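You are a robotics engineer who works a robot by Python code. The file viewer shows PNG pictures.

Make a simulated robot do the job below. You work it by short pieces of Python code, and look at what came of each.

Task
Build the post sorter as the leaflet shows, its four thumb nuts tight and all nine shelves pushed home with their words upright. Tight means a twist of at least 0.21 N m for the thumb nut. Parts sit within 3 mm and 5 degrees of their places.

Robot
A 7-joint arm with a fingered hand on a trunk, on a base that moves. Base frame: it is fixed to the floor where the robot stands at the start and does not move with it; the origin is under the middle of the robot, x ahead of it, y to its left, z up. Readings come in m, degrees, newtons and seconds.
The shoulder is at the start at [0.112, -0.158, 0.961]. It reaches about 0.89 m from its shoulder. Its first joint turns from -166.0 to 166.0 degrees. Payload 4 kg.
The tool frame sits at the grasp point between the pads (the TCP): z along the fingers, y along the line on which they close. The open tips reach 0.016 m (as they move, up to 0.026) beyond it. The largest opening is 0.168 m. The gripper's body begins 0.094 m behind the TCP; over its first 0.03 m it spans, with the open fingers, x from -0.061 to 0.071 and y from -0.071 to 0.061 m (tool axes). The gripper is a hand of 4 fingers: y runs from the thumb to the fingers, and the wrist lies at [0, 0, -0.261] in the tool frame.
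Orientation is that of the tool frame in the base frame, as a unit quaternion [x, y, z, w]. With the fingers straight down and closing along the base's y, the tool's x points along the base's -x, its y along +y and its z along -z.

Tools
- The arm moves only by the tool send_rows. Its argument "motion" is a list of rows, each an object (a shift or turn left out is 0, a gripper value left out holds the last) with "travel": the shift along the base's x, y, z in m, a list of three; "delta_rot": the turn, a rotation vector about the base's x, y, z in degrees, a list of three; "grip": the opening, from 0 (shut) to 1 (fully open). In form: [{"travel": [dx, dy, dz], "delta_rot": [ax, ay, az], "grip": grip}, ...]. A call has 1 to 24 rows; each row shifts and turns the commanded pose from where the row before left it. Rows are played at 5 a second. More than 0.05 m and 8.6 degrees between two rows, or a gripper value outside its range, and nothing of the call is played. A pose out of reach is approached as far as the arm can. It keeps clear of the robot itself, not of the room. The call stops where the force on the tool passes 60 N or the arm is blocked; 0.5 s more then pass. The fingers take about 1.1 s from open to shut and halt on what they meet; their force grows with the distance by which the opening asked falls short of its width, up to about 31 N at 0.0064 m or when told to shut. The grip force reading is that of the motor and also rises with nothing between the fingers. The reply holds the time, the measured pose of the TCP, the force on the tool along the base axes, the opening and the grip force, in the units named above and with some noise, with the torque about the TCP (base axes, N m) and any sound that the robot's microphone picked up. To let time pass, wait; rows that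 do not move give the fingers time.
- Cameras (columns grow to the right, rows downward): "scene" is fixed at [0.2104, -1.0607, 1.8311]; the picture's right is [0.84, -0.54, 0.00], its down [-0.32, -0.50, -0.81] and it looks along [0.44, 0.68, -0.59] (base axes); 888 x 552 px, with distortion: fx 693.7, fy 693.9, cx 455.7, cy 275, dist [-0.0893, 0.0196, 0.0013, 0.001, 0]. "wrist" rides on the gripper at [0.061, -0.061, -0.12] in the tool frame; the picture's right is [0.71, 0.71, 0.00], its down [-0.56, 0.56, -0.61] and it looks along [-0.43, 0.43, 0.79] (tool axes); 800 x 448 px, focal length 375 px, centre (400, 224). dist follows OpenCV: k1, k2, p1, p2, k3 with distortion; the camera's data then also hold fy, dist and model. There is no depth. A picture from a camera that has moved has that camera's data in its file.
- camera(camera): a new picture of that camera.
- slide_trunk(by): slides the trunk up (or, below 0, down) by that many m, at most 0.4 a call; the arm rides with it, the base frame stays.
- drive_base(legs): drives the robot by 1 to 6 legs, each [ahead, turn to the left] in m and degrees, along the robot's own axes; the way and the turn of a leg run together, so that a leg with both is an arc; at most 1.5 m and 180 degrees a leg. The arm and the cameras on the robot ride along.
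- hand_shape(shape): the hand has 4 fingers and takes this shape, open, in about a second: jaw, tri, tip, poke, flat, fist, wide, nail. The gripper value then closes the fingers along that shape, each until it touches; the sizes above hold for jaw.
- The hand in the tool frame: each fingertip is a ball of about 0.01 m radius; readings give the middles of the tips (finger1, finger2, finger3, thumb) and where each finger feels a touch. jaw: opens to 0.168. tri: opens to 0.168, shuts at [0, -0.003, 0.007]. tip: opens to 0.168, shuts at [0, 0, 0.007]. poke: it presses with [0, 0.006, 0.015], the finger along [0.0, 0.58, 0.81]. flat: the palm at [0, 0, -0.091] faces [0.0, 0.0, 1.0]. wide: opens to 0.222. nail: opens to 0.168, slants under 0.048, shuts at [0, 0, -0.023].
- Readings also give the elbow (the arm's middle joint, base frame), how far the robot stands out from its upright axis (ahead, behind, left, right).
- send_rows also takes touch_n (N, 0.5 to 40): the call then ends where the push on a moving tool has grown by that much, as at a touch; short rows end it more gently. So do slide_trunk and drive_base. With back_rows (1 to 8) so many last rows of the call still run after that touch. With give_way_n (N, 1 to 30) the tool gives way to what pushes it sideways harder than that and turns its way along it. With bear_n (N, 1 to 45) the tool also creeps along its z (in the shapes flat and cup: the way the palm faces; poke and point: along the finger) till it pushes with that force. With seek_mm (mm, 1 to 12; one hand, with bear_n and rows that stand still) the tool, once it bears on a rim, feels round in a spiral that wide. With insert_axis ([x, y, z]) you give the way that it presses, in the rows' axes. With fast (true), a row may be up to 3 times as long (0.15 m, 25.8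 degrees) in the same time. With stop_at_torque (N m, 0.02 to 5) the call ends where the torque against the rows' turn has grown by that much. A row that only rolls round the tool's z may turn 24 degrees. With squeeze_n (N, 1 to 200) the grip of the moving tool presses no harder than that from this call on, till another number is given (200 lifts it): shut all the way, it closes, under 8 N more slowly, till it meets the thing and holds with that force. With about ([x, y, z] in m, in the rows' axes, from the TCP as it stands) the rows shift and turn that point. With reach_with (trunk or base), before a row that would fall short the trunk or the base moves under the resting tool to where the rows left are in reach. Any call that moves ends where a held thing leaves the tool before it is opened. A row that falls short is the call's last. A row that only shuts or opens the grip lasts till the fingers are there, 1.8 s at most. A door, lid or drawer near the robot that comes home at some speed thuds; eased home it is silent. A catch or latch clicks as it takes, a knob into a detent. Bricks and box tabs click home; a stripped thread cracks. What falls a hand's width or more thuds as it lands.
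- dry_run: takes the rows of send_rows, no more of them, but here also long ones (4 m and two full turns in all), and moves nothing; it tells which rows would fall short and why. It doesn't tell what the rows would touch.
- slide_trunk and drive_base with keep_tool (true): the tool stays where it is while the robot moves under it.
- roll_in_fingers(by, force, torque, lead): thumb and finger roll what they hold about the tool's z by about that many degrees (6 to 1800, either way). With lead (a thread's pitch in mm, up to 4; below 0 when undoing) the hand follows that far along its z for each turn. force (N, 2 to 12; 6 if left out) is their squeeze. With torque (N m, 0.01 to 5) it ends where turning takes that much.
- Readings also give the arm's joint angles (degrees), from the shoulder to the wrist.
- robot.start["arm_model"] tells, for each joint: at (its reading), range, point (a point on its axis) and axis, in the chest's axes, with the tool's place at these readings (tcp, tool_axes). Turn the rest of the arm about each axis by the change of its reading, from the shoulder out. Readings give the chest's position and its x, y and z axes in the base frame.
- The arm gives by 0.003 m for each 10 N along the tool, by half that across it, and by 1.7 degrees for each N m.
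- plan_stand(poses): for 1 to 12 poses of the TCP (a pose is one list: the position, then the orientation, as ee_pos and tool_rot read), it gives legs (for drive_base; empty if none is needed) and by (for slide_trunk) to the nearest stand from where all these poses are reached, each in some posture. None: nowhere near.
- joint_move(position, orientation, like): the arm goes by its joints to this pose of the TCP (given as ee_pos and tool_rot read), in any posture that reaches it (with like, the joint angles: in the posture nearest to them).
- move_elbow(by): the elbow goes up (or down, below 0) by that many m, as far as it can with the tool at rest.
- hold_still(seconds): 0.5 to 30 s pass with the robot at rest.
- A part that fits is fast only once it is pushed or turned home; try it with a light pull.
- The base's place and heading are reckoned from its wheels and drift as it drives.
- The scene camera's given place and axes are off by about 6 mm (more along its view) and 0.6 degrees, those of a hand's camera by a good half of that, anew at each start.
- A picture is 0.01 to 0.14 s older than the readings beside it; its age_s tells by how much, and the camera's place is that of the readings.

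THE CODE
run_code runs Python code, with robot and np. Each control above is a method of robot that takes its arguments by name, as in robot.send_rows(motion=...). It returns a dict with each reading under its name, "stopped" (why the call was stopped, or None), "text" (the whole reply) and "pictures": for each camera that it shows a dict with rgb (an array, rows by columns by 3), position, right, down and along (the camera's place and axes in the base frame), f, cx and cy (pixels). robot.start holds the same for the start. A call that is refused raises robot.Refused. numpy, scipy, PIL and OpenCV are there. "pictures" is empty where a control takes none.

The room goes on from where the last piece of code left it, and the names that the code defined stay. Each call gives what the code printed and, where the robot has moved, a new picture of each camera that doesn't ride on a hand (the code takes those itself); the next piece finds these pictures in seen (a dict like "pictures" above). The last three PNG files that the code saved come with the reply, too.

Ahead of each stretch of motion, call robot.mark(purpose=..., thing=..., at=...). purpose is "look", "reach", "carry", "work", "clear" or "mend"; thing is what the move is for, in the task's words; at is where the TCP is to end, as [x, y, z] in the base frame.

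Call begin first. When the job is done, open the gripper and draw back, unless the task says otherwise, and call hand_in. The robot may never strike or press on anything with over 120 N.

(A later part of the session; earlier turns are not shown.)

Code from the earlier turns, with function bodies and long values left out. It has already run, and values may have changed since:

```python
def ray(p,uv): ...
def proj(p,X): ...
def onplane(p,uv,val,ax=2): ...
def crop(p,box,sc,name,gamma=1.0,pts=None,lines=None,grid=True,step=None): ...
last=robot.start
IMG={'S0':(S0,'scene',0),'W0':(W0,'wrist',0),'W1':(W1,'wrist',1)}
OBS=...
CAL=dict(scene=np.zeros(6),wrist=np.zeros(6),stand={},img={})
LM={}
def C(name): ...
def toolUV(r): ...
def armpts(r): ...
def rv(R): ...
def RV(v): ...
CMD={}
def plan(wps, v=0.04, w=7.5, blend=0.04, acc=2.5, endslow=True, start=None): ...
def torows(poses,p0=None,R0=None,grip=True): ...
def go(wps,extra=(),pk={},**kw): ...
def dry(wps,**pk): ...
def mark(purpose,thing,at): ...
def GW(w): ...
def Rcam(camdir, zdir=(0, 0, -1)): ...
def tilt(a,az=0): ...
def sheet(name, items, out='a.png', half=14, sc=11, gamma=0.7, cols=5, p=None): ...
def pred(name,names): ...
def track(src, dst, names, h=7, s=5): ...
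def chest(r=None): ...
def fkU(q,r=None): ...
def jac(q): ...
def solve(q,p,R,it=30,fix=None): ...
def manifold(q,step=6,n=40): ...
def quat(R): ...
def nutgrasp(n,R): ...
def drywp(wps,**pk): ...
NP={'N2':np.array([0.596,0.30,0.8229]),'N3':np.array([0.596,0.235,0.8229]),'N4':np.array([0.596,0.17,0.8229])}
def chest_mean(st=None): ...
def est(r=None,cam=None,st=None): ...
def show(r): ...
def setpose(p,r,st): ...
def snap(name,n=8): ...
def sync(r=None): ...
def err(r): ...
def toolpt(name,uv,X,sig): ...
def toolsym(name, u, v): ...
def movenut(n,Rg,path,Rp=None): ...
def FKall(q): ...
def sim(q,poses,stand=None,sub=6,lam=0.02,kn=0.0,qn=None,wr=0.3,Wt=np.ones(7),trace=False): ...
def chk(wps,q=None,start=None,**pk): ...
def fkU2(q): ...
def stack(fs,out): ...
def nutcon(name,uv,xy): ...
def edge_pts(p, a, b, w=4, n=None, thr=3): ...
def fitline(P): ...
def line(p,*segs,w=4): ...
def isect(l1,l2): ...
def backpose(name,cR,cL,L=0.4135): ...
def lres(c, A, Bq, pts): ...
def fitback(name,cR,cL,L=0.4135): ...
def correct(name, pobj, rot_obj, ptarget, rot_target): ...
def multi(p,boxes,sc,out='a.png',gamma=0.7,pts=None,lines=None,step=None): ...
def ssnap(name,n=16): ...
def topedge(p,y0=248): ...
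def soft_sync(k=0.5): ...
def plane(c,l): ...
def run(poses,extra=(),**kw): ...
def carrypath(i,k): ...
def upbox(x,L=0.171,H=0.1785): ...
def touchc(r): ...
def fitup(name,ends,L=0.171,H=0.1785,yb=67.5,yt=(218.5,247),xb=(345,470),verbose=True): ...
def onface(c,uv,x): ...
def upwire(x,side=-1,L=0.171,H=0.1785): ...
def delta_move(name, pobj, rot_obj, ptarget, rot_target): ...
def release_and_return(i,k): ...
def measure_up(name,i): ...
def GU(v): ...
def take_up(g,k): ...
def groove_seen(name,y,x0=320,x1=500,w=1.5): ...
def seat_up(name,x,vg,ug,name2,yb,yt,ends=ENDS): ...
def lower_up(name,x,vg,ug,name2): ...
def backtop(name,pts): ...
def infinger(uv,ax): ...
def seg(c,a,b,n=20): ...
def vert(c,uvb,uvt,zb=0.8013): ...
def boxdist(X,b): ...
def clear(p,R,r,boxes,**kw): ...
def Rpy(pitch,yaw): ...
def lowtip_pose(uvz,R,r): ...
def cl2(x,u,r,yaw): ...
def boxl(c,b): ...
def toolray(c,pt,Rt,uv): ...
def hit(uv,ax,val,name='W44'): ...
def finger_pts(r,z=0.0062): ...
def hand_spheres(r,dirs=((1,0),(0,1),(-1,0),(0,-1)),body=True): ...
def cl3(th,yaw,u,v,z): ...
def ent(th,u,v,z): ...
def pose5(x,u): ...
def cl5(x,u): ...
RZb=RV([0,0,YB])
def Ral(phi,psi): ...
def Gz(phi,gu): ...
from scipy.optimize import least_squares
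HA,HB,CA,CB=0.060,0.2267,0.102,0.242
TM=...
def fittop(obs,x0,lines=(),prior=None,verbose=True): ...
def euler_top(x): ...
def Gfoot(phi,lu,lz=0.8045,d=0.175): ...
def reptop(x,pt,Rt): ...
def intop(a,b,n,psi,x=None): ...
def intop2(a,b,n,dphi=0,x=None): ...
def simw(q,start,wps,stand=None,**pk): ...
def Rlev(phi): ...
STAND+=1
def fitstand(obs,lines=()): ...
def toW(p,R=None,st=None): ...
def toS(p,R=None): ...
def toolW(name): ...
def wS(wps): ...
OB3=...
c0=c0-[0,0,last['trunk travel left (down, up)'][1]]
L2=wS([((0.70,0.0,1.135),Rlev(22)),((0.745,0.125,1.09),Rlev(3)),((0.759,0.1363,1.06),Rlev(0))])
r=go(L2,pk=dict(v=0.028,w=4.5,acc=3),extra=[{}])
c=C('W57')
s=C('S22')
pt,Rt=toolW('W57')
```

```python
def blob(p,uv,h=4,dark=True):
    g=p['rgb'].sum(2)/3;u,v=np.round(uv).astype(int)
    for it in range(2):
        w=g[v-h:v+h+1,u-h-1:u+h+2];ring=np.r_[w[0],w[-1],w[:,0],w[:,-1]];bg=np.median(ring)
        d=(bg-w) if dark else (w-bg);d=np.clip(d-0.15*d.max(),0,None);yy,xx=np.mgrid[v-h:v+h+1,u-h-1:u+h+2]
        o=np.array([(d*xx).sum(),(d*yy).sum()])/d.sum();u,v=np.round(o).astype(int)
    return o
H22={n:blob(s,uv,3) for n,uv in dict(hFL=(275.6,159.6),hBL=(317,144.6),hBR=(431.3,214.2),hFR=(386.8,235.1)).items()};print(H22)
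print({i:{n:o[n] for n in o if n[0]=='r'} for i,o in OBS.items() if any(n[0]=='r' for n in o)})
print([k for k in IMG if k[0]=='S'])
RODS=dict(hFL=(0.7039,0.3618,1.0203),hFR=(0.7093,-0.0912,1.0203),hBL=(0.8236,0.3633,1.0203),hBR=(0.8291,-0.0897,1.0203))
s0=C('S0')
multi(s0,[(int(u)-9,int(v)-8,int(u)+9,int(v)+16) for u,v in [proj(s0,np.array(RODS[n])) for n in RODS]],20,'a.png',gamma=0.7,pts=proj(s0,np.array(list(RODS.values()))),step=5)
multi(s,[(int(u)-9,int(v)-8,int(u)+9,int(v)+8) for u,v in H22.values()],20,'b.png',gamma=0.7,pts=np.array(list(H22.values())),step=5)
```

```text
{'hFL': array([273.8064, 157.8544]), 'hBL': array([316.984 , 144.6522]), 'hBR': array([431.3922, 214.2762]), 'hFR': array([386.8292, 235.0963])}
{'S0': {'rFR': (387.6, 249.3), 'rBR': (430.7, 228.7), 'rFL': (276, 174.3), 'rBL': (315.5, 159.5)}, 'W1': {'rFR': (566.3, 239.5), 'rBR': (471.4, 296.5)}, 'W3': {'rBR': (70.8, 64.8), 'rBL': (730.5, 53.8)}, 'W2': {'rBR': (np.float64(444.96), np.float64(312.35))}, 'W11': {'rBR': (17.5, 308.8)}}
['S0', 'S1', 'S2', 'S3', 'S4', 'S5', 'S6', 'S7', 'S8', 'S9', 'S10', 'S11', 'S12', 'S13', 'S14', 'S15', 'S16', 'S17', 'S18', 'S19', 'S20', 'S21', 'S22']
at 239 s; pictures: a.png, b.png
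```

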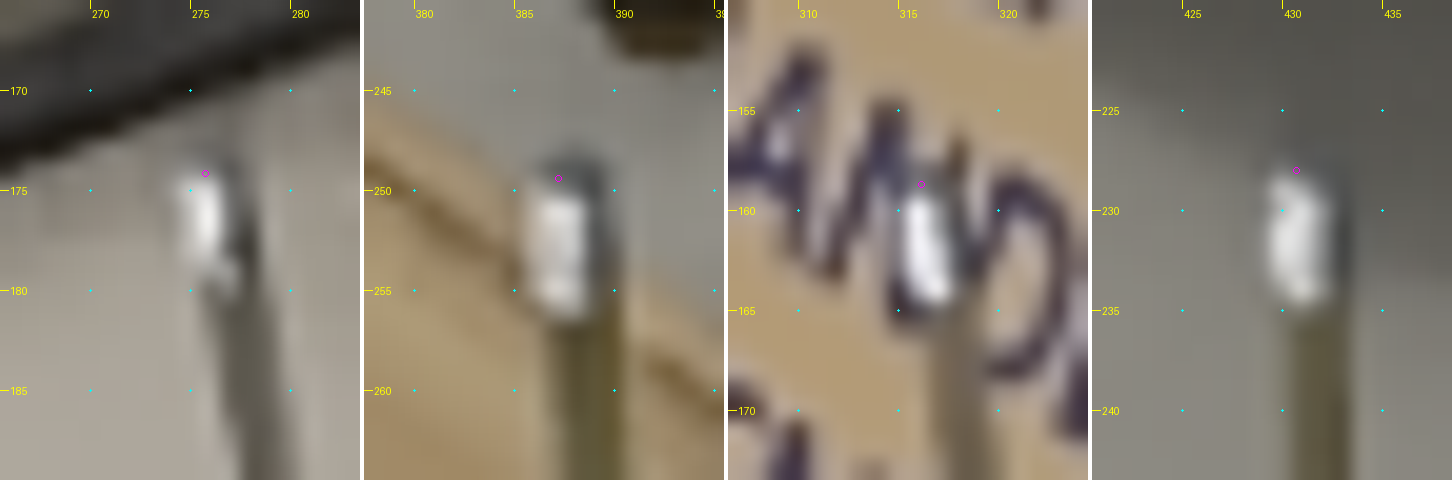

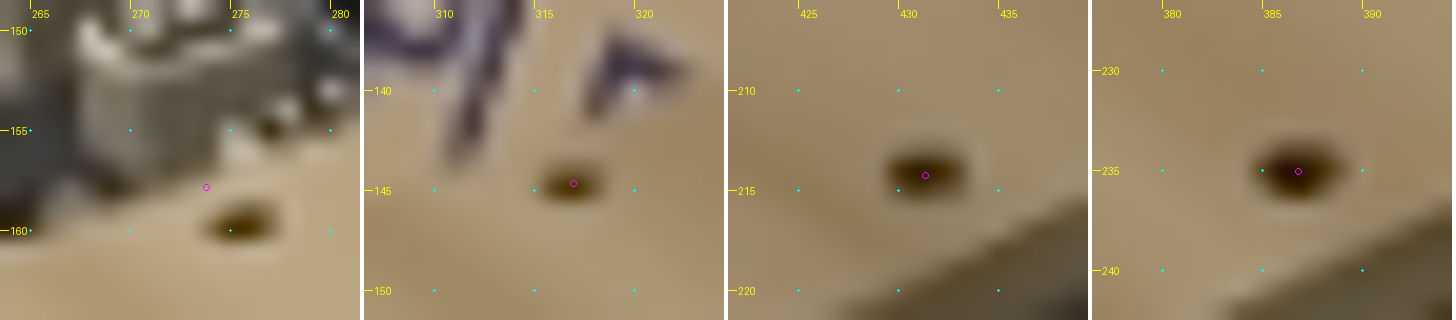

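```python
H22['hFL']=np.array([275.6,159.7])
RP=dict(hFL=(276.1,174.0),hFR=(387.8,249.4),hBL=(316.5,158.8),hBR=(431.0,228.3))
for n in RP: print(n,onplane(s0,RP[n],1.0203).round(4),RODS[n])
xr=fittop([(s0,n,RP[n],1) for n in RP],[0.7665,0.1363,1.0203,0,0,0.65],prior=lambda x:[(x[2]-1.0203)/1e-5,x[3]*100,x[4]*100])
def rearedge(c,y0=94):
    out=[];g=c['rgb'][:,:,0]-c['rgb'][:,:,2]
    for u in list(range(20,160,20))+list(range(180,215,10))+list(range(345,395,10))+list(range(620,790,20)):
        col=g[y0-10:y0+11,u-3:u+4].mean(1);d=np.diff(col);i=d.argmax();lo=max(i-2,0);w=np.clip(d[lo:i+3],0,None);out.append((u,y0-10+0.5+(w*np.arange(lo,lo+len(w))).sum()/w.sum()))
    return np.array(out)
RE=rearedge(c);print(RE[[0,5,10,15,-1]].round(2),np.polyfit(RE[:,0],RE[:,1],1))
UP=np.array([1,-1,0])/2**.5
def handprior(pt,Rt,n=0.0068,sn=0.0005,sa=0.001):
    def pr(x):
        R=RV(x[3:]);t=R.T@(pt+Rt@(UP*n+[0,0,0.0025])-x[:3]);pal=R.T@(pt+Rt@np.array([0,0,-0.0943])-x[:3])
        return [t[2]/sn*0.3,(pal[0]+CA)/sa*0.3]
    return pr
x=fittop([(s,n,H22[n],1) for n in H22]+[(c,'cBL',(10.5,93),0.15)],[0.7665,0.1363,1.057,0,0,0.6],lines=[(c,TM['cBL'],TM['cBR'],RE[[0,5,10,15,-1]],0.3)],prior=handprior(pt,Rt))
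reptop(x,pt,Rt);XT=x
R=RV(x[3:])
for n in RP: print(n,(x[:3]+R@np.array(TM[n])).round(4),((x[:3]+R@np.array(TM[n])-xr[:3]-RV(xr[3:])@np.array(TM[n]))*1000).round(1))
```

```text
hFL [0.705  0.362  1.0203] (0.7039, 0.3618, 1.0203)
hFR [ 0.7103 -0.092   1.0203] (0.7093, -0.0912, 1.0203)
hBL [0.824  0.3624 1.0203] (0.8236, 0.3633, 1.0203)
hBR [ 0.8289 -0.0909  1.0203] (0.8291, -0.0897, 1.0203)
centre [0.7671 0.1354 1.0203] rot [0.   0.   0.67] res [-0.1  0.2 -0.2  0.1  0.1 -0.1  0.2 -0.2 -0.   0.   0. ]
[[ 20.    92.76]
 [120.    93.41]
 [210.    93.79]
 [385.    94.6 ]
 [780.    96.5 ]] [ 0.0043 92.8709]
centre [0.7697 0.1349 1.057 ] rot [0.36 0.18 0.17] res [-0.3  0.1 -0.5  0.3 -0.1  0.1 -0.1  0.   0.6 -0.1  0.1  0.1  0.1  0.  -0.  -0.2 -0.9]
{'yaw': np.float64(0.17), 'roll_leftup': np.float64(0.36), 'phi': np.float64(0.18)}
tool in top frame [-0.0105  0.0014 -0.0071] z [1.    0.005 0.001] lat [ 0.005 -1.     0.005]
cFL [0.667  0.3766 1.0588] [0.6669 0.3767 1.0428]
cFR [ 0.6684 -0.1074  1.0558] [ 0.6684 -0.1073  1.0398]
cBL [0.871  0.3772 1.0582] [0.8709 0.3773 1.0422]
cBR [ 0.8724 -0.1068  1.0552] [ 0.8724 -0.1067  1.0392]
hFL [0.709  0.3614 1.0586] [ 4.6  0.  38.3]
hFR [ 0.7104 -0.092   1.0558] [ 0.7  0.  35.5]
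hBL [0.829  0.3618 1.0582] [ 4.6 -1.  37.9]
hBR [ 0.8304 -0.0916  1.0554] [ 0.7 -1.  35.1]
at 239 s; pictures: none, as the robot has not moved
```

```python
TGT=np.array([0.7669,0.1356,1.0348]);RTG=np.array([0,0,0.66])
def dmove(name,x,ptar,rtar):
    pt,Rt=toolW(name);dR=RV(rtar)@RV(x[3:]).T;pn=np.array(ptar)+dR@(pt-x[:3]);Rn=dR@Rt
    pn,Rn=toS(pn,Rn);p0,R0=IMG[name][0]['tool'];pc,Rc_=IMG[name][0]['cmd']
    return pc+(pn-p0),(Rn@R0.T)@Rc_
pn,Rn=dmove('W57',XT,TGT,RTG);print(pn-CMD['p'],rv(Rn@CMD['R'].T))
mark('carry','top',pn+[0,0,-0.025])
r=go([(pn+[0,0,0.012],Rn,None),(pn,Rn,None)],pk=dict(v=0.005,acc=1.5),touch_n=3,extra=[{}])
snap('W58');ssnap('S23',32);c=C('W58');s=C('S23');pt,Rt=toolW('W58');print(pt,rv(Rt@Rlev(0).T))
Rg=RV(RTG);guess={n:proj(s,TGT+Rg@np.array(TM[n])) for n in RP}
def blob2(p,uv,hu=3,hv=2):
    g=p['rgb'][:,:,0].astype(float);o=np.array(uv,float)
    for it in range(3):
        u,v=np.round(o).astype(int);w=g[v-hv:v+hv+1,u-hu:u+hu+1];bg=np.percentile(w,75)
        d=bg-w;d=np.clip(d-0.15*d.max(),0,None);yy,xx=np.mgrid[v-hv:v+hv+1,u-hu:u+hu+1];o=np.array([(d*xx).sum(),(d*yy).sum()])/d.sum()
    return o
H={n:blob2(s,guess[n]) for n in guess};print({n:(H[n].round(2),(H[n]-guess[n]).round(2)) for n in H})
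multi(s,[(int(u)-9,int(v)-8,int(u)+9,int(v)+16) for u,v in H.values()],20,'b.png',gamma=0.7,pts=np.array(list(H.values())),step=5)
crop(c,(0,60,200,130),8,'a.png',0.7)
```

```text
[-0.0028  0.0006 -0.0222] [-0.3559 -0.1826  0.4853]
t 241.3 stop None uvz [0.7678 0.1287 1.0258] F [ 1.   0.3 -7.7] T [0.02 0.09 0.  ] w 0.0383 gf 31.2 q [-38.5, 39.7, 40.0, 119.0, -1.3, -69.2, 133.4] chest z 1.1035
   est [0.7678 0.1281 1.0262] est-cmd mm [-1.3  0.4 -1.5] deg [ 0.01 -0.   -0.06]
   >> ['touch: [[0.0142, 0.0038, 0.0015], [0.0047, 0.0196, 0.0024], [-0.0187, -0.0041, 0.0024], [-0.0033, -0.0146, 0.003]]', "joints allow a turn about the tool's z of: [50.0, -360.0]"]
[0.755  0.1371 1.0266] [-0.3276 -0.1269  0.4168]
{'hFL': (array([273.24, 167.36]), array([-1.8 , -1.62])), 'hFR': (array([386.8 , 244.27]), array([-0.2 ,  0.54])), 'hBL': (array([315.66, 153.79]), array([-0.14,  0.17])), 'hBR': (array([430.51, 222.69]), array([-0.39,  0.22]))}
at 241 s; pictures: scene, b.png, a.png
```

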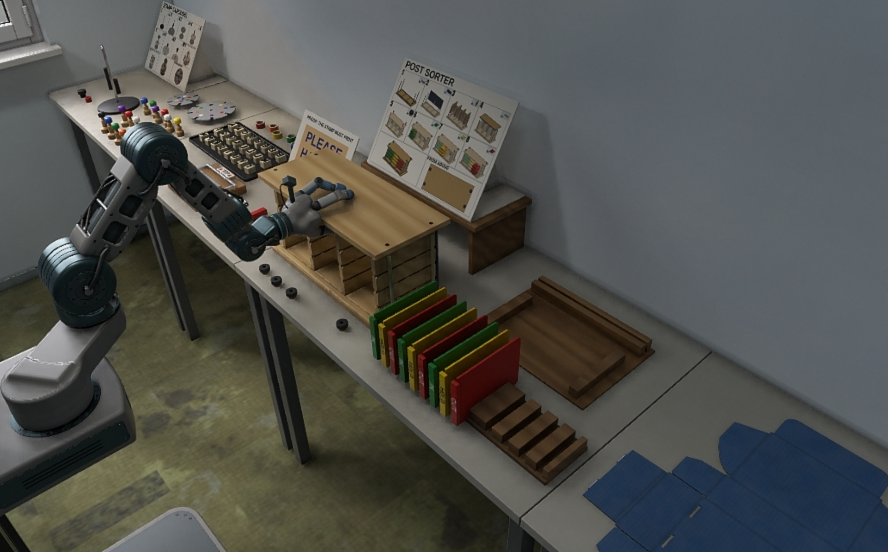

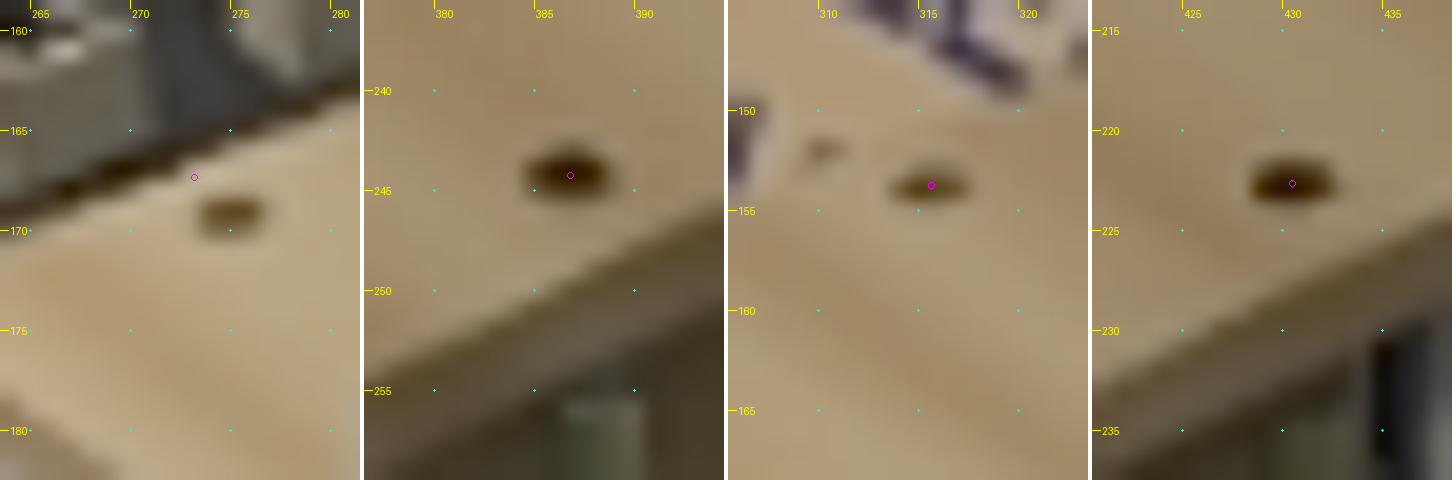

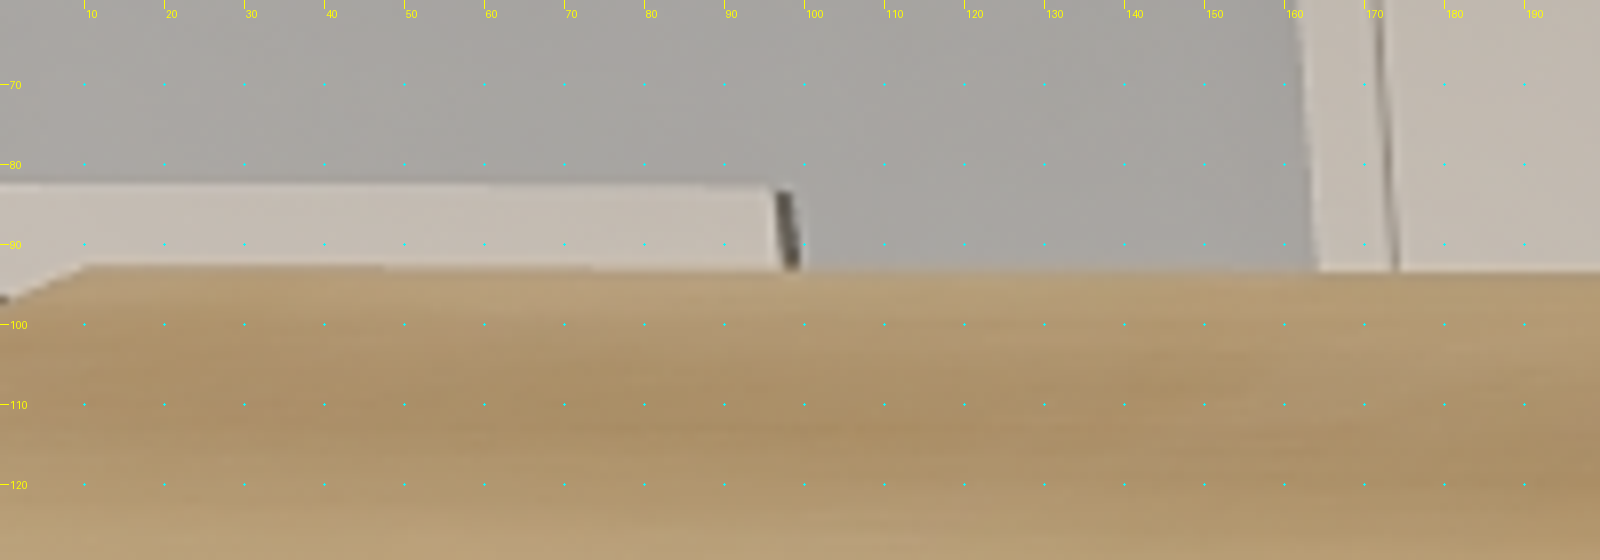

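```python
H['hFL']=np.array([275.0,169.25]);RE=rearedge(c)
x=fittop([(s,n,H[n],1) for n in H]+[(c,'cBL',(10.3,92.6),0.1)],[0.7665,0.1363,1.034,0,0,0.6],lines=[(c,TM['cBL'],TM['cBR'],RE[[0,5,10,15,-1]],0.3)],prior=handprior(pt,Rt))
reptop(x,pt,Rt);XT=x;R=RV(x[3:])
for n in RP: print(n,(x[:3]+R@np.array(TM[n])).round(4),((x[:3]+R@np.array(TM[n])-xr[:3]-RV(xr[3:])@np.array(TM[n]))*1000).round(1))
```

```text
centre [0.7659 0.1359 1.0338] rot [-0.01  0.02  0.7 ] res [-0.4  0.2 -0.2 -0.  -0.3  0.3 -0.   0.3  0.5 -0.   0.1  0.1  0.1  0.1 -0.1 -0.2 -0.9]
{'yaw': np.float64(0.7), 'roll_leftup': np.float64(-0.01), 'phi': np.float64(0.02)}
tool in top frame [-0.0108  0.0014 -0.0072] z [1.    0.006 0.002] lat [ 0.006 -1.     0.006]
cFL [0.6609 0.3766 1.0338] [0.6609 0.3766 1.0178]
cFR [ 0.6668 -0.1073  1.0339] [ 0.6668 -0.1073  1.0179]
cBL [0.8649 0.3791 1.0337] [0.8649 0.3791 1.0177]
cBR [ 0.8708 -0.1049  1.0338] [ 0.8708 -0.1049  1.0178]
hFL [0.7031 0.3618 1.0337] [-1.3  0.5 13.4]
hFR [ 0.7086 -0.0915  1.0338] [-1.1  0.5 13.5]
hBL [0.8231 0.3633 1.0337] [-1.3  0.5 13.4]
hBR [ 0.8286 -0.0901  1.0338] [-1.1  0.5 13.5]
at 241 s; pictures: none, as the robot has not moved
```

```python
p0=CMD['p'].copy();R0=CMD['R'].copy()
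mark('carry','top',p0+[0.001,0,-0.024])
r=run([(p0+[0.001,0,-0.0005],R0,0.0)]+[(p0+[0.001,0,-0.0005-0.002*k],R0,0.0) for k in range(1,14)],touch_n=4)
print(r['fingertips'],r.get('touch'),toW(est()[0]))
```

```text
t 244.6 stop None uvz [0.7676 0.1296 1.0026] F [ 0.8 -1.2 -6.5] T [0.03 0.07 0.05] w 0.0381 gf 31.5 q [-38.6, 39.7, 45.0, 117.1, -1.5, -72.2, 133.2] chest z 1.1036
   est [0.768  0.1294 1.002 ] est-cmd mm [-2.1  1.7  0.8] deg [ 0.02  0.05 -0.01]
   >> ['touch: [[0.0143, 0.0044, 0.0028], [0.0039, 0.0198, 0.0031], [-0.0196, -0.0036, 0.0027], [-0.0042, -0.0135, 0.0028]]', "joints allow a turn about the tool's z of: [60.0, -360.0]"]
[[0.0176, 0.0006, 0.0023], [0.0, 0.0245, 0.0035], [-0.024, -0.0005, 0.004], [0.0, -0.0183, 0.0028]] [[0.0143, 0.0044, 0.0028], [0.0039, 0.0198, 0.0031], [-0.0196, -0.0036, 0.0027], [-0.0042, -0.0135, 0.0028]] [0.7551 0.1385 1.002 ]
at 245 s; pictures: scene
```

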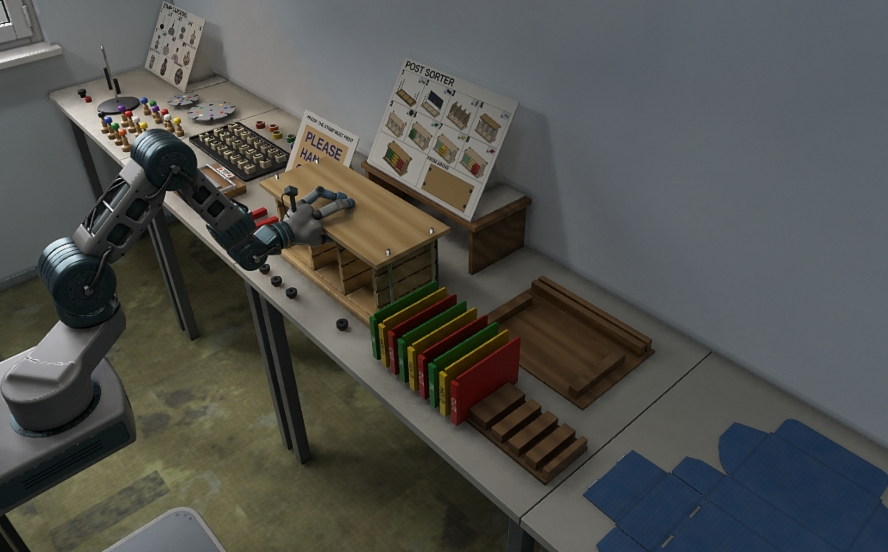

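```python
p0=CMD['p'].copy()
mark('work','top',p0+[0,0,-0.003])
r=run([(p0+[0,0,-0.0012*k],R0,0.0) for k in range(1,9)],touch_n=13)
print(r['fingertips'],r.get('touch'),toW(est()[0]))
snap('W59');ssnap('S24',32);c=C('W59');s=C('S24')
crop(s,(250,140,470,320),7,'b.png',0.7)
```

```text
t 246.3 stop stopped in row 6: the force on the tool changed by as much as was asked; the commanded pose now lies on the row's line, as far along as the tool got uvz [0.7693 0.1298 1.001 ] F [-0.7 -0.6 -1.7] T [-0.02  0.01  0.01] w 0.0381 gf 30.9 q [-38.8, 40.0, 45.3, 116.7, -1.6, -72.1, 133.1] chest z 1.1034
   est [0.7692 0.1294 1.0014] est-cmd mm [-0.9  1.7  0.1] deg [-0.02  0.06 -0.08]
   >> ['touch: [[0.0148, 0.0037, 0.0023], [0.0036, 0.0196, 0.0043], [-0.0186, -0.0037, 0.0026], [-0.0037, -0.0147, 0.0027]]', "joints allow a turn about the tool's z of: [60.0, -360.0]"]
[[0.0176, 0.0006, 0.0023], [0.0, 0.0245, 0.0035], [-0.023, -0.0004, 0.0029], [0.0, -0.0194, 0.0032]] [[0.0148, 0.0037, 0.0023], [0.0036, 0.0196, 0.0043], [-0.0186, -0.0037, 0.0026], [-0.0037, -0.0147, 0.0027]] [0.7563 0.1385 1.0014]
at 246 s; pictures: scene, b.png
```

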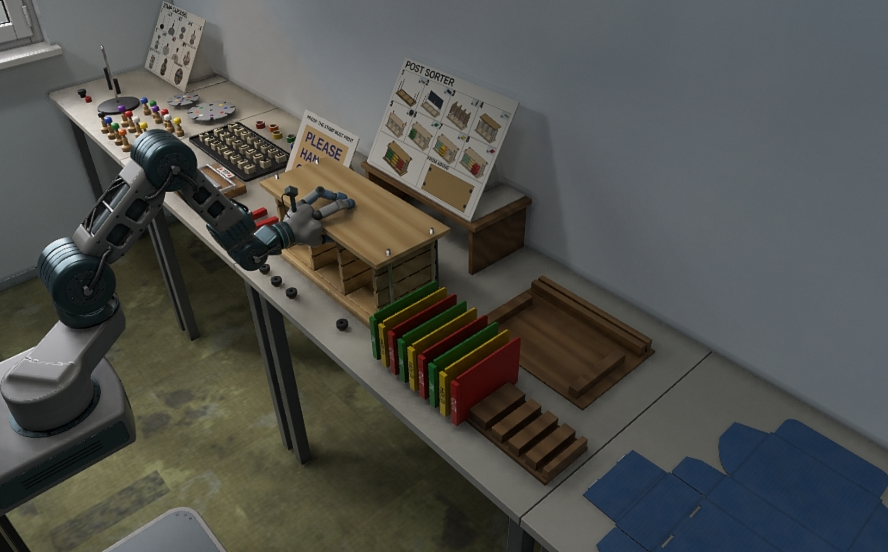

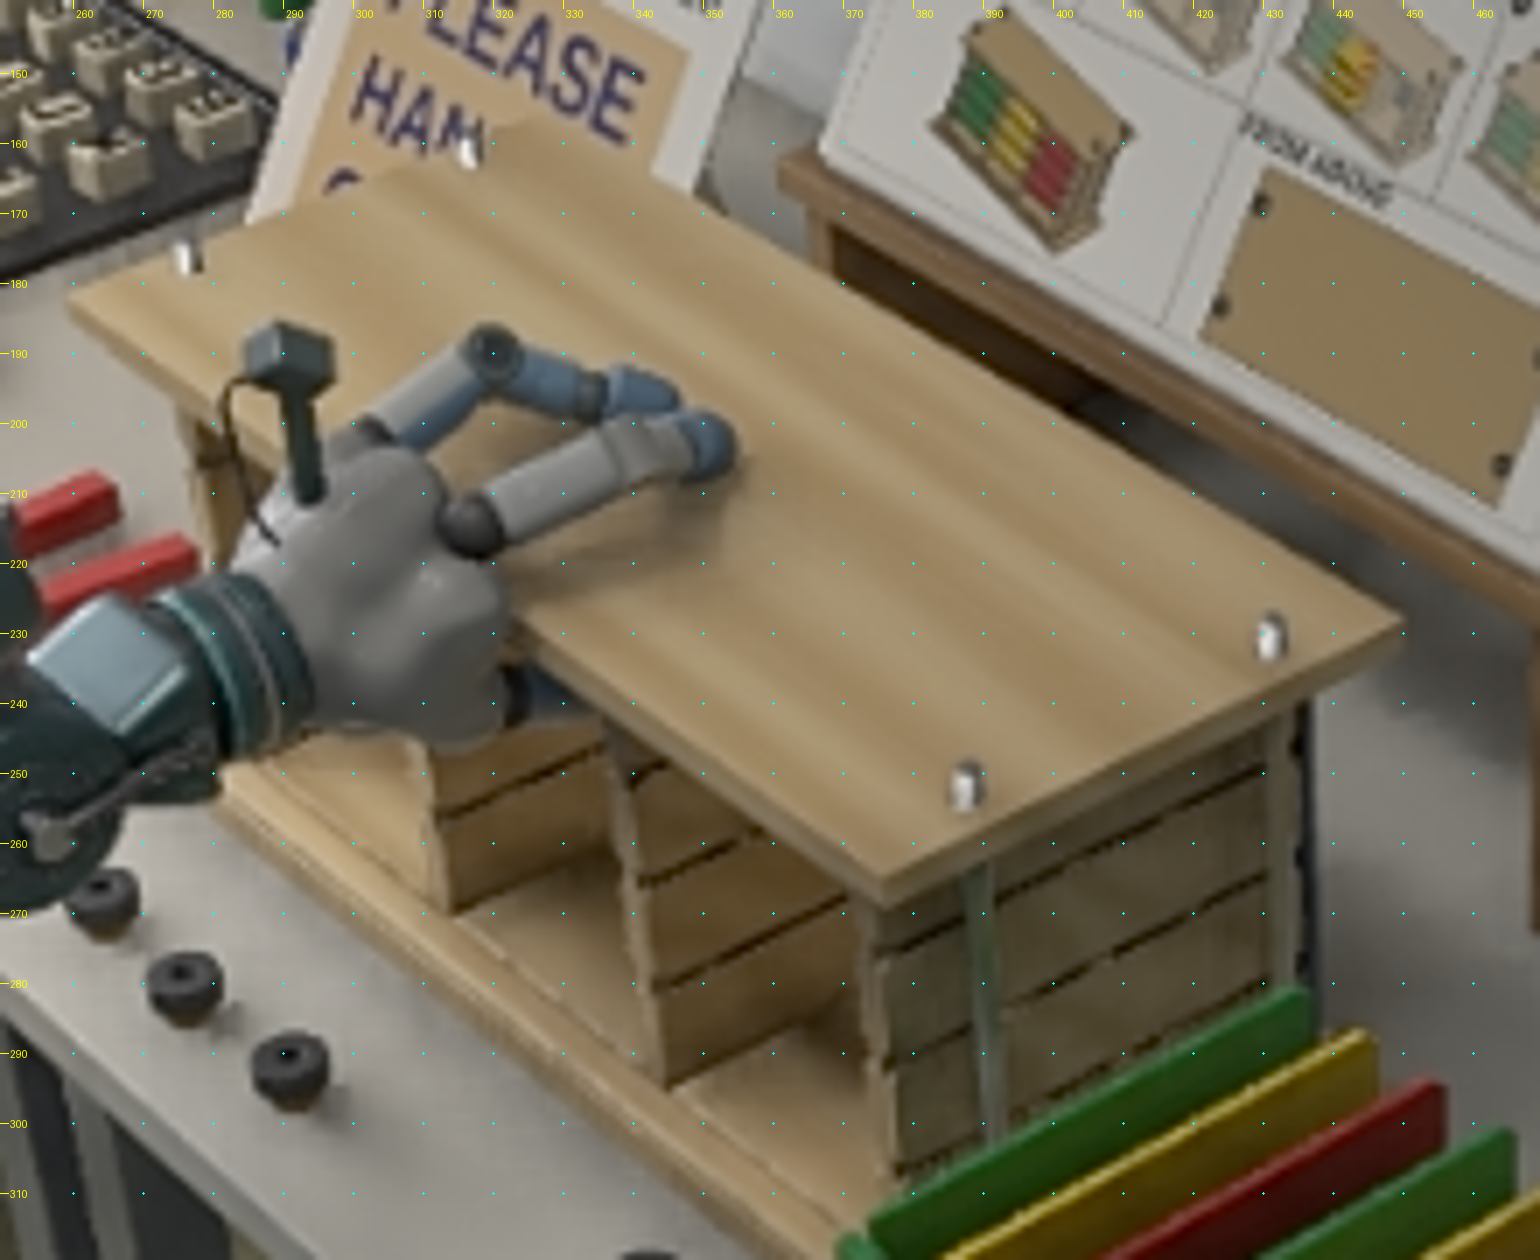

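```python
def Rdown(az): return Rcam((np.cos(np.radians(az)),np.sin(np.radians(az)),0))
print(LM['N1'],LM['N2'],LM['N3'],LM['N4'],NP if 'NP' in globals() else None)
for n,uv in dict(N1=(341.7,323.3),Nc=(291,290.2),Nb=(275.8,278.8),Na=(264,266.8)).items(): print(n,onplane(C('S21'),blob2(C('S21'),uv,2,1),0.8203))
pc=CMD['p'].copy();Rc_=CMD['R'].copy()
back=pc-0.118*Rc_[:,2]
RD=toS([0,0,0],Rdown(-90+0.65))[1]
def mixR(Ra,Rb_,t): return RV(t*rv(Rb_@Ra.T))@Ra
Ra=toS([0,0,0],Rlev(40))[1]
W3=[(back,Rc_,None),(toS((0.60,0.11,0.985)),mixR(Rc_,RD,0.3),None),(toS((0.59,0.03,0.93)),mixR(Rc_,RD,0.8),None),(toS((0.595,-0.011,0.86)),RD,None)]
q,pts=simw(last['joint angles'],None,W3[:1]);q,pts=simw(last['joint angles'],None,W3,v=0.035,w=7)
SB=dict(top=((0.662,-0.107,0.99),(0.87,0.38,1.009)),body=((0.68,-0.075,0.8),(0.86,0.345,1.0)),base=((0.662,-0.107,0.8),(0.87,0.38,0.825)),sh=((0.61,-0.41,0.8),(0.79,-0.144,0.934)),table=((0.56,-0.62,0.7),(1.2,0.45,0.8013)))
for p,R,g in plan(W3,v=0.035,w=7)[3:]: 
    pw,Rw=toW(p,R);print(pw.round(3),{k:(float(v[0]),v[1]) for k,v in clear(pw,Rw,0.03,SB).items() if v[0]<30})
```

```text
[ 0.6223 -0.0114  0.8202] [0.9241 0.1925 0.8202] [ 0.9123 -0.0236  0.8201] [ 0.9229 -0.0833  0.8202] {'N2': array([0.596 , 0.3   , 0.8229]), 'N3': array([0.596 , 0.235 , 0.8229]), 'N4': array([0.596 , 0.17  , 0.8229]), 'N4g': array([0.596 , 0.17  , 0.8239])}
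N1 [ 0.6226 -0.0105  0.8203]
Nc [0.5985 0.1691 0.8203]
Nb [0.5948 0.2361 0.8203]
Na [0.5992 0.3026 0.8203]
rows 5 end [-37.  38.  38. 144.  -0. -93. 134.] err 0.0017  min [-38.  37.  38. 120.  -2. -93. 132.] max [-37.  39.  44. 144.  -0. -75. 134.]
rows 23 end [ 61. -63.  86.   4. -84.  90. -46.] err 0.0027  min [ -78.  -63.   35.    2.  -84. -115.  -72.] max [ 72.  73. 118. 147.  -1.  96. 134.]
[0.657 0.134 1.001] {'top': (1.0, 'tip1'), 'body': (7.3, 'tip1')}
[0.637 0.132 0.999] {'top': (11.7, 'tip3'), 'body': (27.8, 'tip2')}
[0.627 0.127 0.996] {'top': (16.5, 'tip3')}
[0.62  0.123 0.993] {'top': (20.2, 'tip3')}
[0.613 0.118 0.99 ] {'top': (24.4, 'tip3')}
[0.605 0.113 0.987] {'top': (29.0, 'tip3')}
[0.601 0.107 0.983] {}
[0.599 0.098 0.977] {}
[0.597 0.089 0.971] {}
[0.596 0.08  0.964] {}
[0.595 0.071 0.958] {}
[0.594 0.062 0.952] {}
[0.593 0.053 0.946] {'top': (29.1, 'knu3')}
[0.592 0.044 0.939] {'top': (25.2, 'knu3')}
[0.591 0.034 0.932] {'top': (22.4, 'knu3')}
[0.591 0.024 0.919] {'top': (21.1, 'knu3')}
[0.592 0.013 0.901] {'top': (28.3, 'prox3')}
[0.594 0.001 0.881] {'top': (19.7, 'body')}
[ 0.595 -0.007  0.866] {'top': (13.3, 'body'), 'body': (29.8, 'knu3')}
[ 0.595 -0.011  0.86 ] {'top': (10.0, 'body'), 'body': (28.0, 'body')}
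at 246 s; pictures: none, as the robot has not moved
```

```python
def Rpr(phi,roll): return RZb@RV([0,phi,0])@Rpy(0,0)@RV([0,0,roll])
print(rv(Rpr(90,-90)@Rdown(90.62).T))
W3=[(pc-0.112*Rc_[:,2],Rc_,None)]+wS([((0.625,0.12,0.99),Rpr(30,-15),None),((0.60,0.06,0.955),Rpr(62,-55),None),((0.592,0.01,0.91),Rpr(85,-85),None),((0.597,-0.0108,0.86),Rpr(90,-90),None),((0.598,-0.0108,0.845),Rpr(90,-90),None),((0.6224,-0.0108,0.838),Rpr(90,-90),None)])
q,pts=simw(last['joint angles'],None,W3,v=0.035,w=7,blend=0.02)
for p,R,g in plan(W3,v=0.035,w=7,blend=0.02)[3:]: 
    pw,Rw=toW(p,R);print(pw.round(3),{k:(float(v[0]),v[1]) for k,v in clear(pw,Rw,0.03,SB).items() if v[0]<30})
print(pts.round(3))
```

```text
[ 0. -0. -0.]
rows 26 end [ 1.  6. 41. 95. -0. 44. 40.] err 0.0017  min [-38.   6.   0.  95.  -4. -90.  39.] max [  1.  39.  44. 147.   4.  44. 134.]
[0.656 0.135 1.001] {'top': (0.7, 'tip1'), 'body': (8.3, 'tip1')}
[0.642 0.133 0.999] {'top': (6.7, 'tip3'), 'body': (23.0, 'tip1')}
[0.638 0.13  0.997] {'top': (6.6, 'tip3'), 'body': (26.7, 'tip0')}
[0.634 0.127 0.995] {'top': (6.8, 'tip0'), 'body': (26.9, 'tip0')}
[0.63  0.124 0.993] {'top': (7.4, 'tip0'), 'body': (27.3, 'tip0')}
[0.626 0.12  0.99 ] {'top': (8.6, 'tip0'), 'body': (27.9, 'tip0')}
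[0.622 0.114 0.986] {'top': (9.8, 'tip0'), 'body': (28.2, 'tip0')}
[0.619 0.106 0.982] {'top': (11.1, 'tip0'), 'body': (29.1, 'tip0')}
[0.616 0.098 0.977] {'top': (12.6, 'tip0')}
[0.612 0.09  0.972] {'top': (14.4, 'tip0')}
[0.609 0.082 0.968] {'top': (17.2, 'dist0')}
[0.606 0.074 0.963] {'top': (19.3, 'dist0')}
[0.602 0.066 0.958] {'top': (20.2, 'dist0')}
[0.6   0.057 0.952] {'top': (18.6, 'knu0')}
[0.598 0.048 0.944] {'top': (15.0, 'knu0')}
[0.597 0.039 0.936] {'top': (13.9, 'knu0')}
[0.595 0.03  0.928] {'top': (14.0, 'knu0')}
[0.594 0.021 0.92 ] {'top': (19.0, 'knu0')}
[0.593 0.012 0.911] {'top': (24.5, 'prox0')}
[0.594 0.    0.886] {'top': (15.5, 'body')}
[ 0.597 -0.011  0.855] {'top': (7.7, 'body'), 'body': (25.7, 'body')}
[ 0.612 -0.011  0.841] {'top': (4.3, 'body'), 'body': (11.0, 'body'), 'base': (20.6, 'dist1'), 'table': (24.0, 'tip0')}
[ 0.622 -0.011  0.838] {'top': (5.6, 'neck'), 'body': (0.6, 'body'), 'base': (9.9, 'tip1'), 'table': (21.0, 'tip0')}
[[ 0.048  0.017  0.944]
 [ 0.214  0.018  1.024]
 [ 0.214  0.018  1.103]
 [ 0.411  0.     1.279]
 [ 0.583 -0.015  1.152]
 [ 0.635 -0.02   1.098]
 [ 0.635 -0.02   1.028]]
at 246 s; pictures: none, as the robot has not moved
```

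```python
W3=[(pc-0.108*Rc_[:,2]+[0,0,-0.002],Rc_,None)]+wS([((0.638,0.10,0.985),Rpr(28,-15),None),((0.612,0.05,0.95),Rpr(62,-55),None),((0.594,0.01,0.91),Rpr(85,-85),None),((0.595,-0.0108,0.855),Rpr(90,-90),None)])
q,pts=simw(last['joint angles'],None,W3,v=0.035,w=7,blend=0.02)
for p,R,g in plan(W3,v=0.035,w=7,blend=0.02)[3:]: 
    pw,Rw=toW(p,R);print(pw.round(3),{k:(float(v[0]),v[1]) for k,v in clear(pw,Rw,0.03,SB).items() if v[0]<12})
drywp(W3,v=0.035,w=7,blend=0.02)
mark('clear','top',W3[0][0])
r=run([(pc+[0,-0.0005,-0.001],Rc_,GW(0.046))],extra=[{}]);print(r['fingertips'],r.get('touch'))
```

```text
rows 25 end [  5.   0.  33. 104.  -0.  43.  41.] err 0.0017  min [-38.   0.   3. 104.  -3. -90.  41.] max [  5.  39.  44. 147.   5.  43. 134.]
[0.658 0.134 0.999] {'top': (1.5, 'tip3'), 'body': (6.2, 'tip1')}
[0.647 0.129 0.997] {'top': (0.8, 'tip3')}
[0.645 0.121 0.994] {'top': (-1.0, 'tip3')}
[0.643 0.114 0.991] {'top': (-2.7, 'tip0')}
[0.64  0.107 0.988] {'top': (-3.4, 'tip0')}
[0.638 0.099 0.984] {'top': (-3.1, 'tip0')}
[0.634 0.093 0.98 ] {'top': (-2.2, 'tip0')}
[0.631 0.087 0.976] {'top': (-0.9, 'tip0')}
[0.628 0.08  0.971] {'top': (0.7, 'tip0')}
[0.624 0.074 0.967] {'top': (3.6, 'dist0')}
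[0.621 0.067 0.962] {'top': (6.1, 'dist0')}
[0.618 0.061 0.958] {'top': (7.7, 'dist0')}
[0.614 0.054 0.953] {'top': (8.1, 'dist0')}
[0.611 0.048 0.948] {'top': (6.3, 'knu0')}
[0.608 0.041 0.941] {'top': (5.4, 'knu0')}
[0.605 0.033 0.933] {'top': (6.1, 'knu0')}
[0.601 0.026 0.926] {'top': (8.6, 'knu0')}
[0.598 0.019 0.919] {}
[0.595 0.012 0.911] {}
[0.594 0.002 0.888] {}
[ 0.595 -0.007  0.865] {}
[ 0.595 -0.011  0.855] {'top': (10.0, 'body')}
every row is in reach
t 247.3 stop None uvz [0.7679 0.128  1.0008] F [ 0.6 -0.1  1.6] T [ 0.01 -0.   -0.01] w 0.0439 gf 0.0 q [-38.5, 39.8, 45.6, 116.7, -1.8, -72.7, 132.9] chest z 1.1039
   est [0.7685 0.128  1.001 ] est-cmd mm [-1.6  0.7  0.7] deg [-0.03 -0.13 -0.22]
   >> ['touch: [[0.0168, 0.0058, 0.0024], -, -, [-0.0066, -0.0169, 0.0031]]', "joints allow a turn about the tool's z of: [60.0, -360.0]"]
[[0.0238, 0.0011, 0.0032], [-0.0004, 0.0272, 0.004], [-0.0276, 0.0, 0.0042], [0.0008, -0.0226, 0.0023]] [[0.0168, 0.0058, 0.0024], None, None, [-0.0066, -0.0169, 0.0031]]
at 247 s; pictures: scene
```

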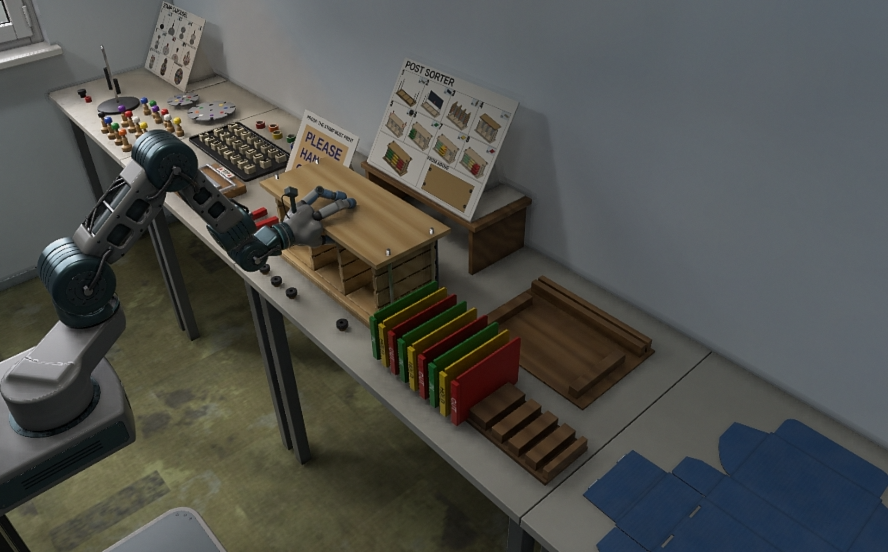

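```python
pc=CMD['p'].copy()
r=run([(pc+[0,0,0.0015],Rc_,GW(0.051))]);print(r['fingertips'],r.get('touch'))
pc=CMD['p'].copy()
W3=[(pc-0.116*Rc_[:,2],Rc_,None)]+wS([((0.624,0.10,0.985),Rpr(30,-15),GW(0.044)),((0.602,0.05,0.95),Rpr(62,-55),None),((0.592,0.01,0.91),Rpr(85,-85),None),((0.595,-0.0108,0.855),Rpr(90,-90),None)])
drywp(W3,v=0.035,w=7,blend=0.015)
for p,R,g in plan(W3,v=0.035,w=7,blend=0.015)[3:]: 
    pw,Rw=toW(p,R);print(pw.round(3),{k:(float(v[0]),v[1]) for k,v in clear(pw,Rw,0.032,SB).items() if v[0]<10})
```

```text
t 248.7 stop None uvz [0.7678 0.1287 0.9992] F [-0.1 -0.7  0.3] T [ 0.01 -0.01 -0.02] w 0.0507 gf 0.1 q [-38.7, 39.9, 45.8, 116.6, -1.8, -72.7, 132.9] chest z 1.1039
   est [0.7682 0.1291 0.9995] est-cmd mm [-1.9  1.9 -2.3] deg [-0.08 -0.09 -0.04]
   >> ["joints allow a turn about the tool's z of: [60.0, -360.0]"]
[[0.0348, 0.0003, 0.0061], [-0.0001, 0.0331, 0.0059], [-0.0342, 0.0007, 0.0057], [-0.0005, -0.0351, 0.0072]] None
would fall short: row 4, 5, 6, 7, 8, 9, 10, 11, 12, 13 (row 4: joint 4, 7 at its end (1 is at the shoulder); short by 0.018 m and 14.0 degrees; another posture of the arm reaches the last pose; with reach_with the robot looks for a place from which the rows are in reach)
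[0.654 0.134 1.001] {'top': (1.6, 'tip1'), 'body': (9.8, 'tip1')}
[0.639 0.13  0.999] {}
[0.636 0.123 0.996] {'top': (9.0, 'tip0')}
[0.632 0.116 0.993] {'top': (8.1, 'tip0')}
[0.629 0.109 0.989] {'top': (8.0, 'tip0')}
[0.625 0.102 0.986] {'top': (8.8, 'tip0')}
[0.622 0.095 0.982] {'top': (9.4, 'tip0')}
[0.619 0.089 0.977] {}
[0.616 0.082 0.972] {}
[0.613 0.075 0.968] {}
[0.61  0.069 0.963] {}
[0.607 0.062 0.958] {}
[0.604 0.055 0.954] {}
[0.602 0.048 0.948] {}
[0.6   0.041 0.941] {}
[0.598 0.034 0.934] {}
[0.596 0.027 0.927] {}
[0.594 0.019 0.919] {}
[0.593 0.012 0.912] {}
[0.593 0.002 0.888] {}
[ 0.594 -0.007  0.865] {}
[ 0.595 -0.011  0.855] {}
at 249 s; pictures: scene
```

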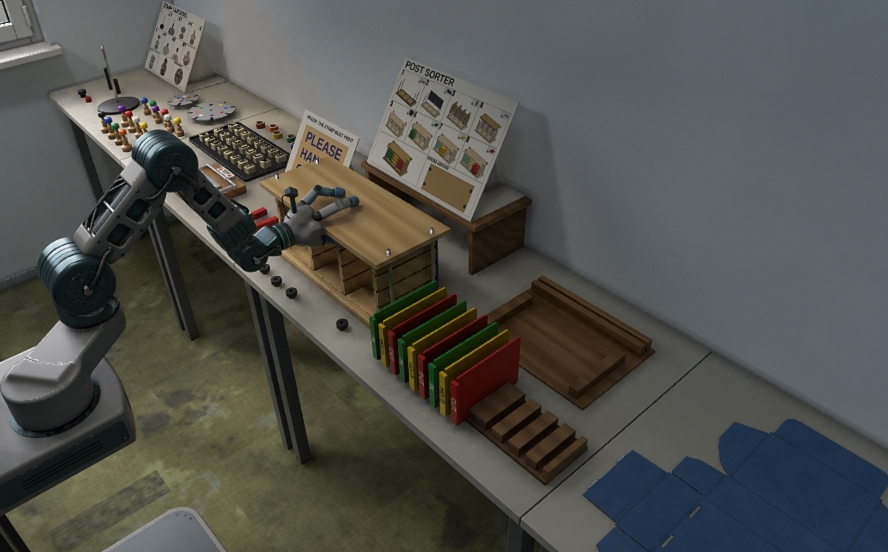

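```python
def Rypr(yaw,phi,roll): return RV([0,0,0.62+yaw])@RV([0,phi,0])@Rpy(0,0)@RV([0,0,roll])
SB2=dict(top=((0.664,-0.107,0.991),(0.87,0.38,1.008)),upL=((0.682,0.1958,0.8),(0.86,0.21,1.0)),upR=((0.682,0.062,0.8),(0.86,0.0759,1.0)),upRR=((0.682,-0.073,0.8),(0.86,-0.058,1.0)),base=SB['base'],sh=SB['sh'],table=SB['table'])
soft_sync(0.4)
W3=wS([((0.712,0.1365,0.999),Rypr(0,5,0),None),((0.67,0.134,0.9995),Rypr(14,15,0),None),((0.63,0.125,0.997),Rypr(24,27,0),None),((0.61,0.08,0.97),Rypr(18,52,-25),GW(0.044)),((0.596,0.03,0.925),Rypr(5,78,-70),None),((0.595,-0.0108,0.855),Rpr(90,-90),None)])
q,pts=simw(last['joint angles'],None,W3,v=0.03,w=7,blend=0.015)
drywp(W3,v=0.03,w=7,blend=0.015)
for p,R,g in plan(W3,v=0.03,w=7,blend=0.015): 
    pw,Rw=toW(p,R);print(pw.round(3),{k:(float(v[0]),v[1]) for k,v in clear(pw,Rw,0.034,SB2).items() if v[0]<10})
```

```text
rows 22 end [ 17. -17.  34. 102.  -0.  43.  46.] err 0.0018  min [-39. -18.   2. 102. -23. -72.  46.] max [ 17.  41.  44. 147.  -0.  43. 133.]
every row is in reach
[0.747 0.137 1.   ] {'top': (5.0, 'tip1'), 'upL': (2.9, 'knu2'), 'upR': (3.0, 'knu1')}
[0.726 0.137 1.   ] {'top': (5.7, 'tip3'), 'upL': (3.5, 'knu2'), 'upR': (3.4, 'knu1')}
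[0.703 0.136 0.999] {'top': (4.6, 'tip3')}
[0.687 0.135 0.999] {'top': (4.1, 'tip3')}
[0.67  0.134 0.999] {'top': (3.4, 'tip3')}
[0.652 0.13  0.998] {'top': (1.4, 'tip0')}
[0.635 0.126 0.997] {'top': (-0.1, 'tip0')}
[0.627 0.118 0.993] {'top': (2.0, 'tip0')}
[0.623 0.109 0.987] {'top': (4.1, 'tip0')}
[0.619 0.1   0.982] {'top': (6.9, 'tip0')}
[0.615 0.09  0.976] {'top': (9.9, 'tip0')}
[0.611 0.081 0.97 ] {}
[0.608 0.073 0.963] {}
[0.606 0.064 0.956] {}
[0.603 0.056 0.949] {}
[0.601 0.048 0.941] {}
[0.599 0.04  0.934] {}
[0.597 0.032 0.926] {}
[0.596 0.019 0.906] {}
[0.595 0.004 0.881] {}
[ 0.595 -0.006  0.863] {}
[ 0.595 -0.011  0.855] {}
at 249 s; pictures: scene
```

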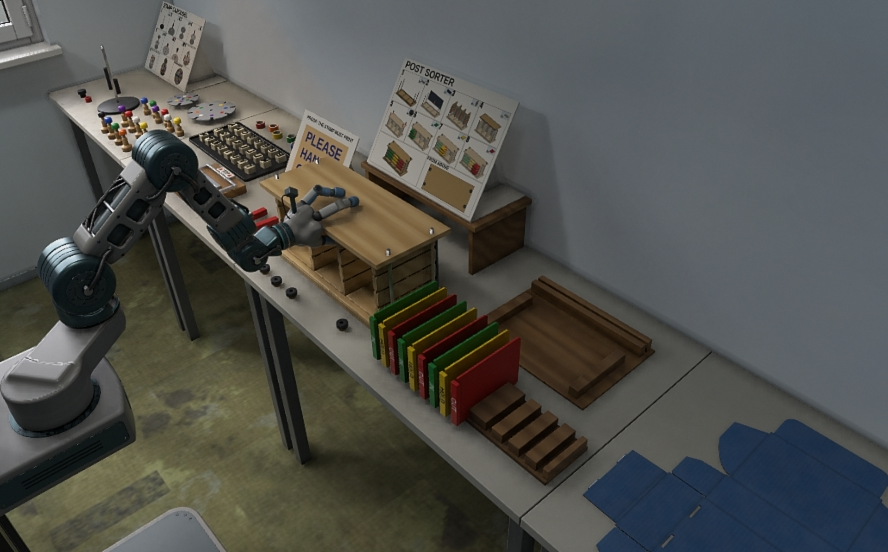

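```python
W3=wS([((0.712,0.1365,0.9995),Rypr(0,5,0),None),((0.67,0.134,1.001),Rypr(14,15,0),None),((0.628,0.125,1.002),Rypr(25,27,0),None),((0.606,0.08,0.976),Rypr(19,52,-25),GW(0.044)),((0.594,0.03,0.925),Rypr(5,78,-70),None),((0.595,-0.0108,0.855),Rpr(90,-90),None)])
print(min(min(v[0] for v in clear(*toW(p,R),0.034,SB2).values()) for p,R,g in plan(W3,v=0.03,w=7,blend=0.015)))
rows=torows(plan(W3,v=0.03,w=7,blend=0.015));t=robot.dry_run(motion=rows)['text'].split('\nfingertips')[0];print(len(rows),t[:200])
if t.startswith('every row'):
    ps=plan(W3,v=0.03,w=7,blend=0.015)
    mark('reach','thumb nut',toS((0.6224,-0.0108,0.822)))
    r=run(ps,extra=[{}])
    snap('W60');ssnap('S25',32);c=C('W60');s=C('S25');pt,Rt=toolW('W60');print(pt,rv(Rt@Rpr(90,-90).T))
    crop(c,(0,0,800,448),2,'a.png',0.6,pts=proj(c,LM['N1']))
    crop(s,(250,140,470,340),7,'b.png',0.7)
```

```text
2.9
22 every row is in reach
t 253.5 stop None uvz [ 0.6045 -0.0168  0.8531] F [ 0.1 -0.3  0.3] T [-0.05 -0.03 -0.01] w 0.0455 gf 0.1 q [18.9, -19.8, 34.6, 102.3, -0.1, 42.9, 47.1] chest z 1.1038
   est [ 0.6051 -0.017   0.8533] est-cmd mm [-1.5  1.4 -1.7] deg [ 0.11 -0.12  0.02]
   >> ["joints allow a turn about the tool's z of: [130.0, -230.0]"]
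[ 0.5934 -0.0095  0.8531] [ 0.0595 -0.086   0.0186]
at 254 s; pictures: scene, a.png, b.png
```

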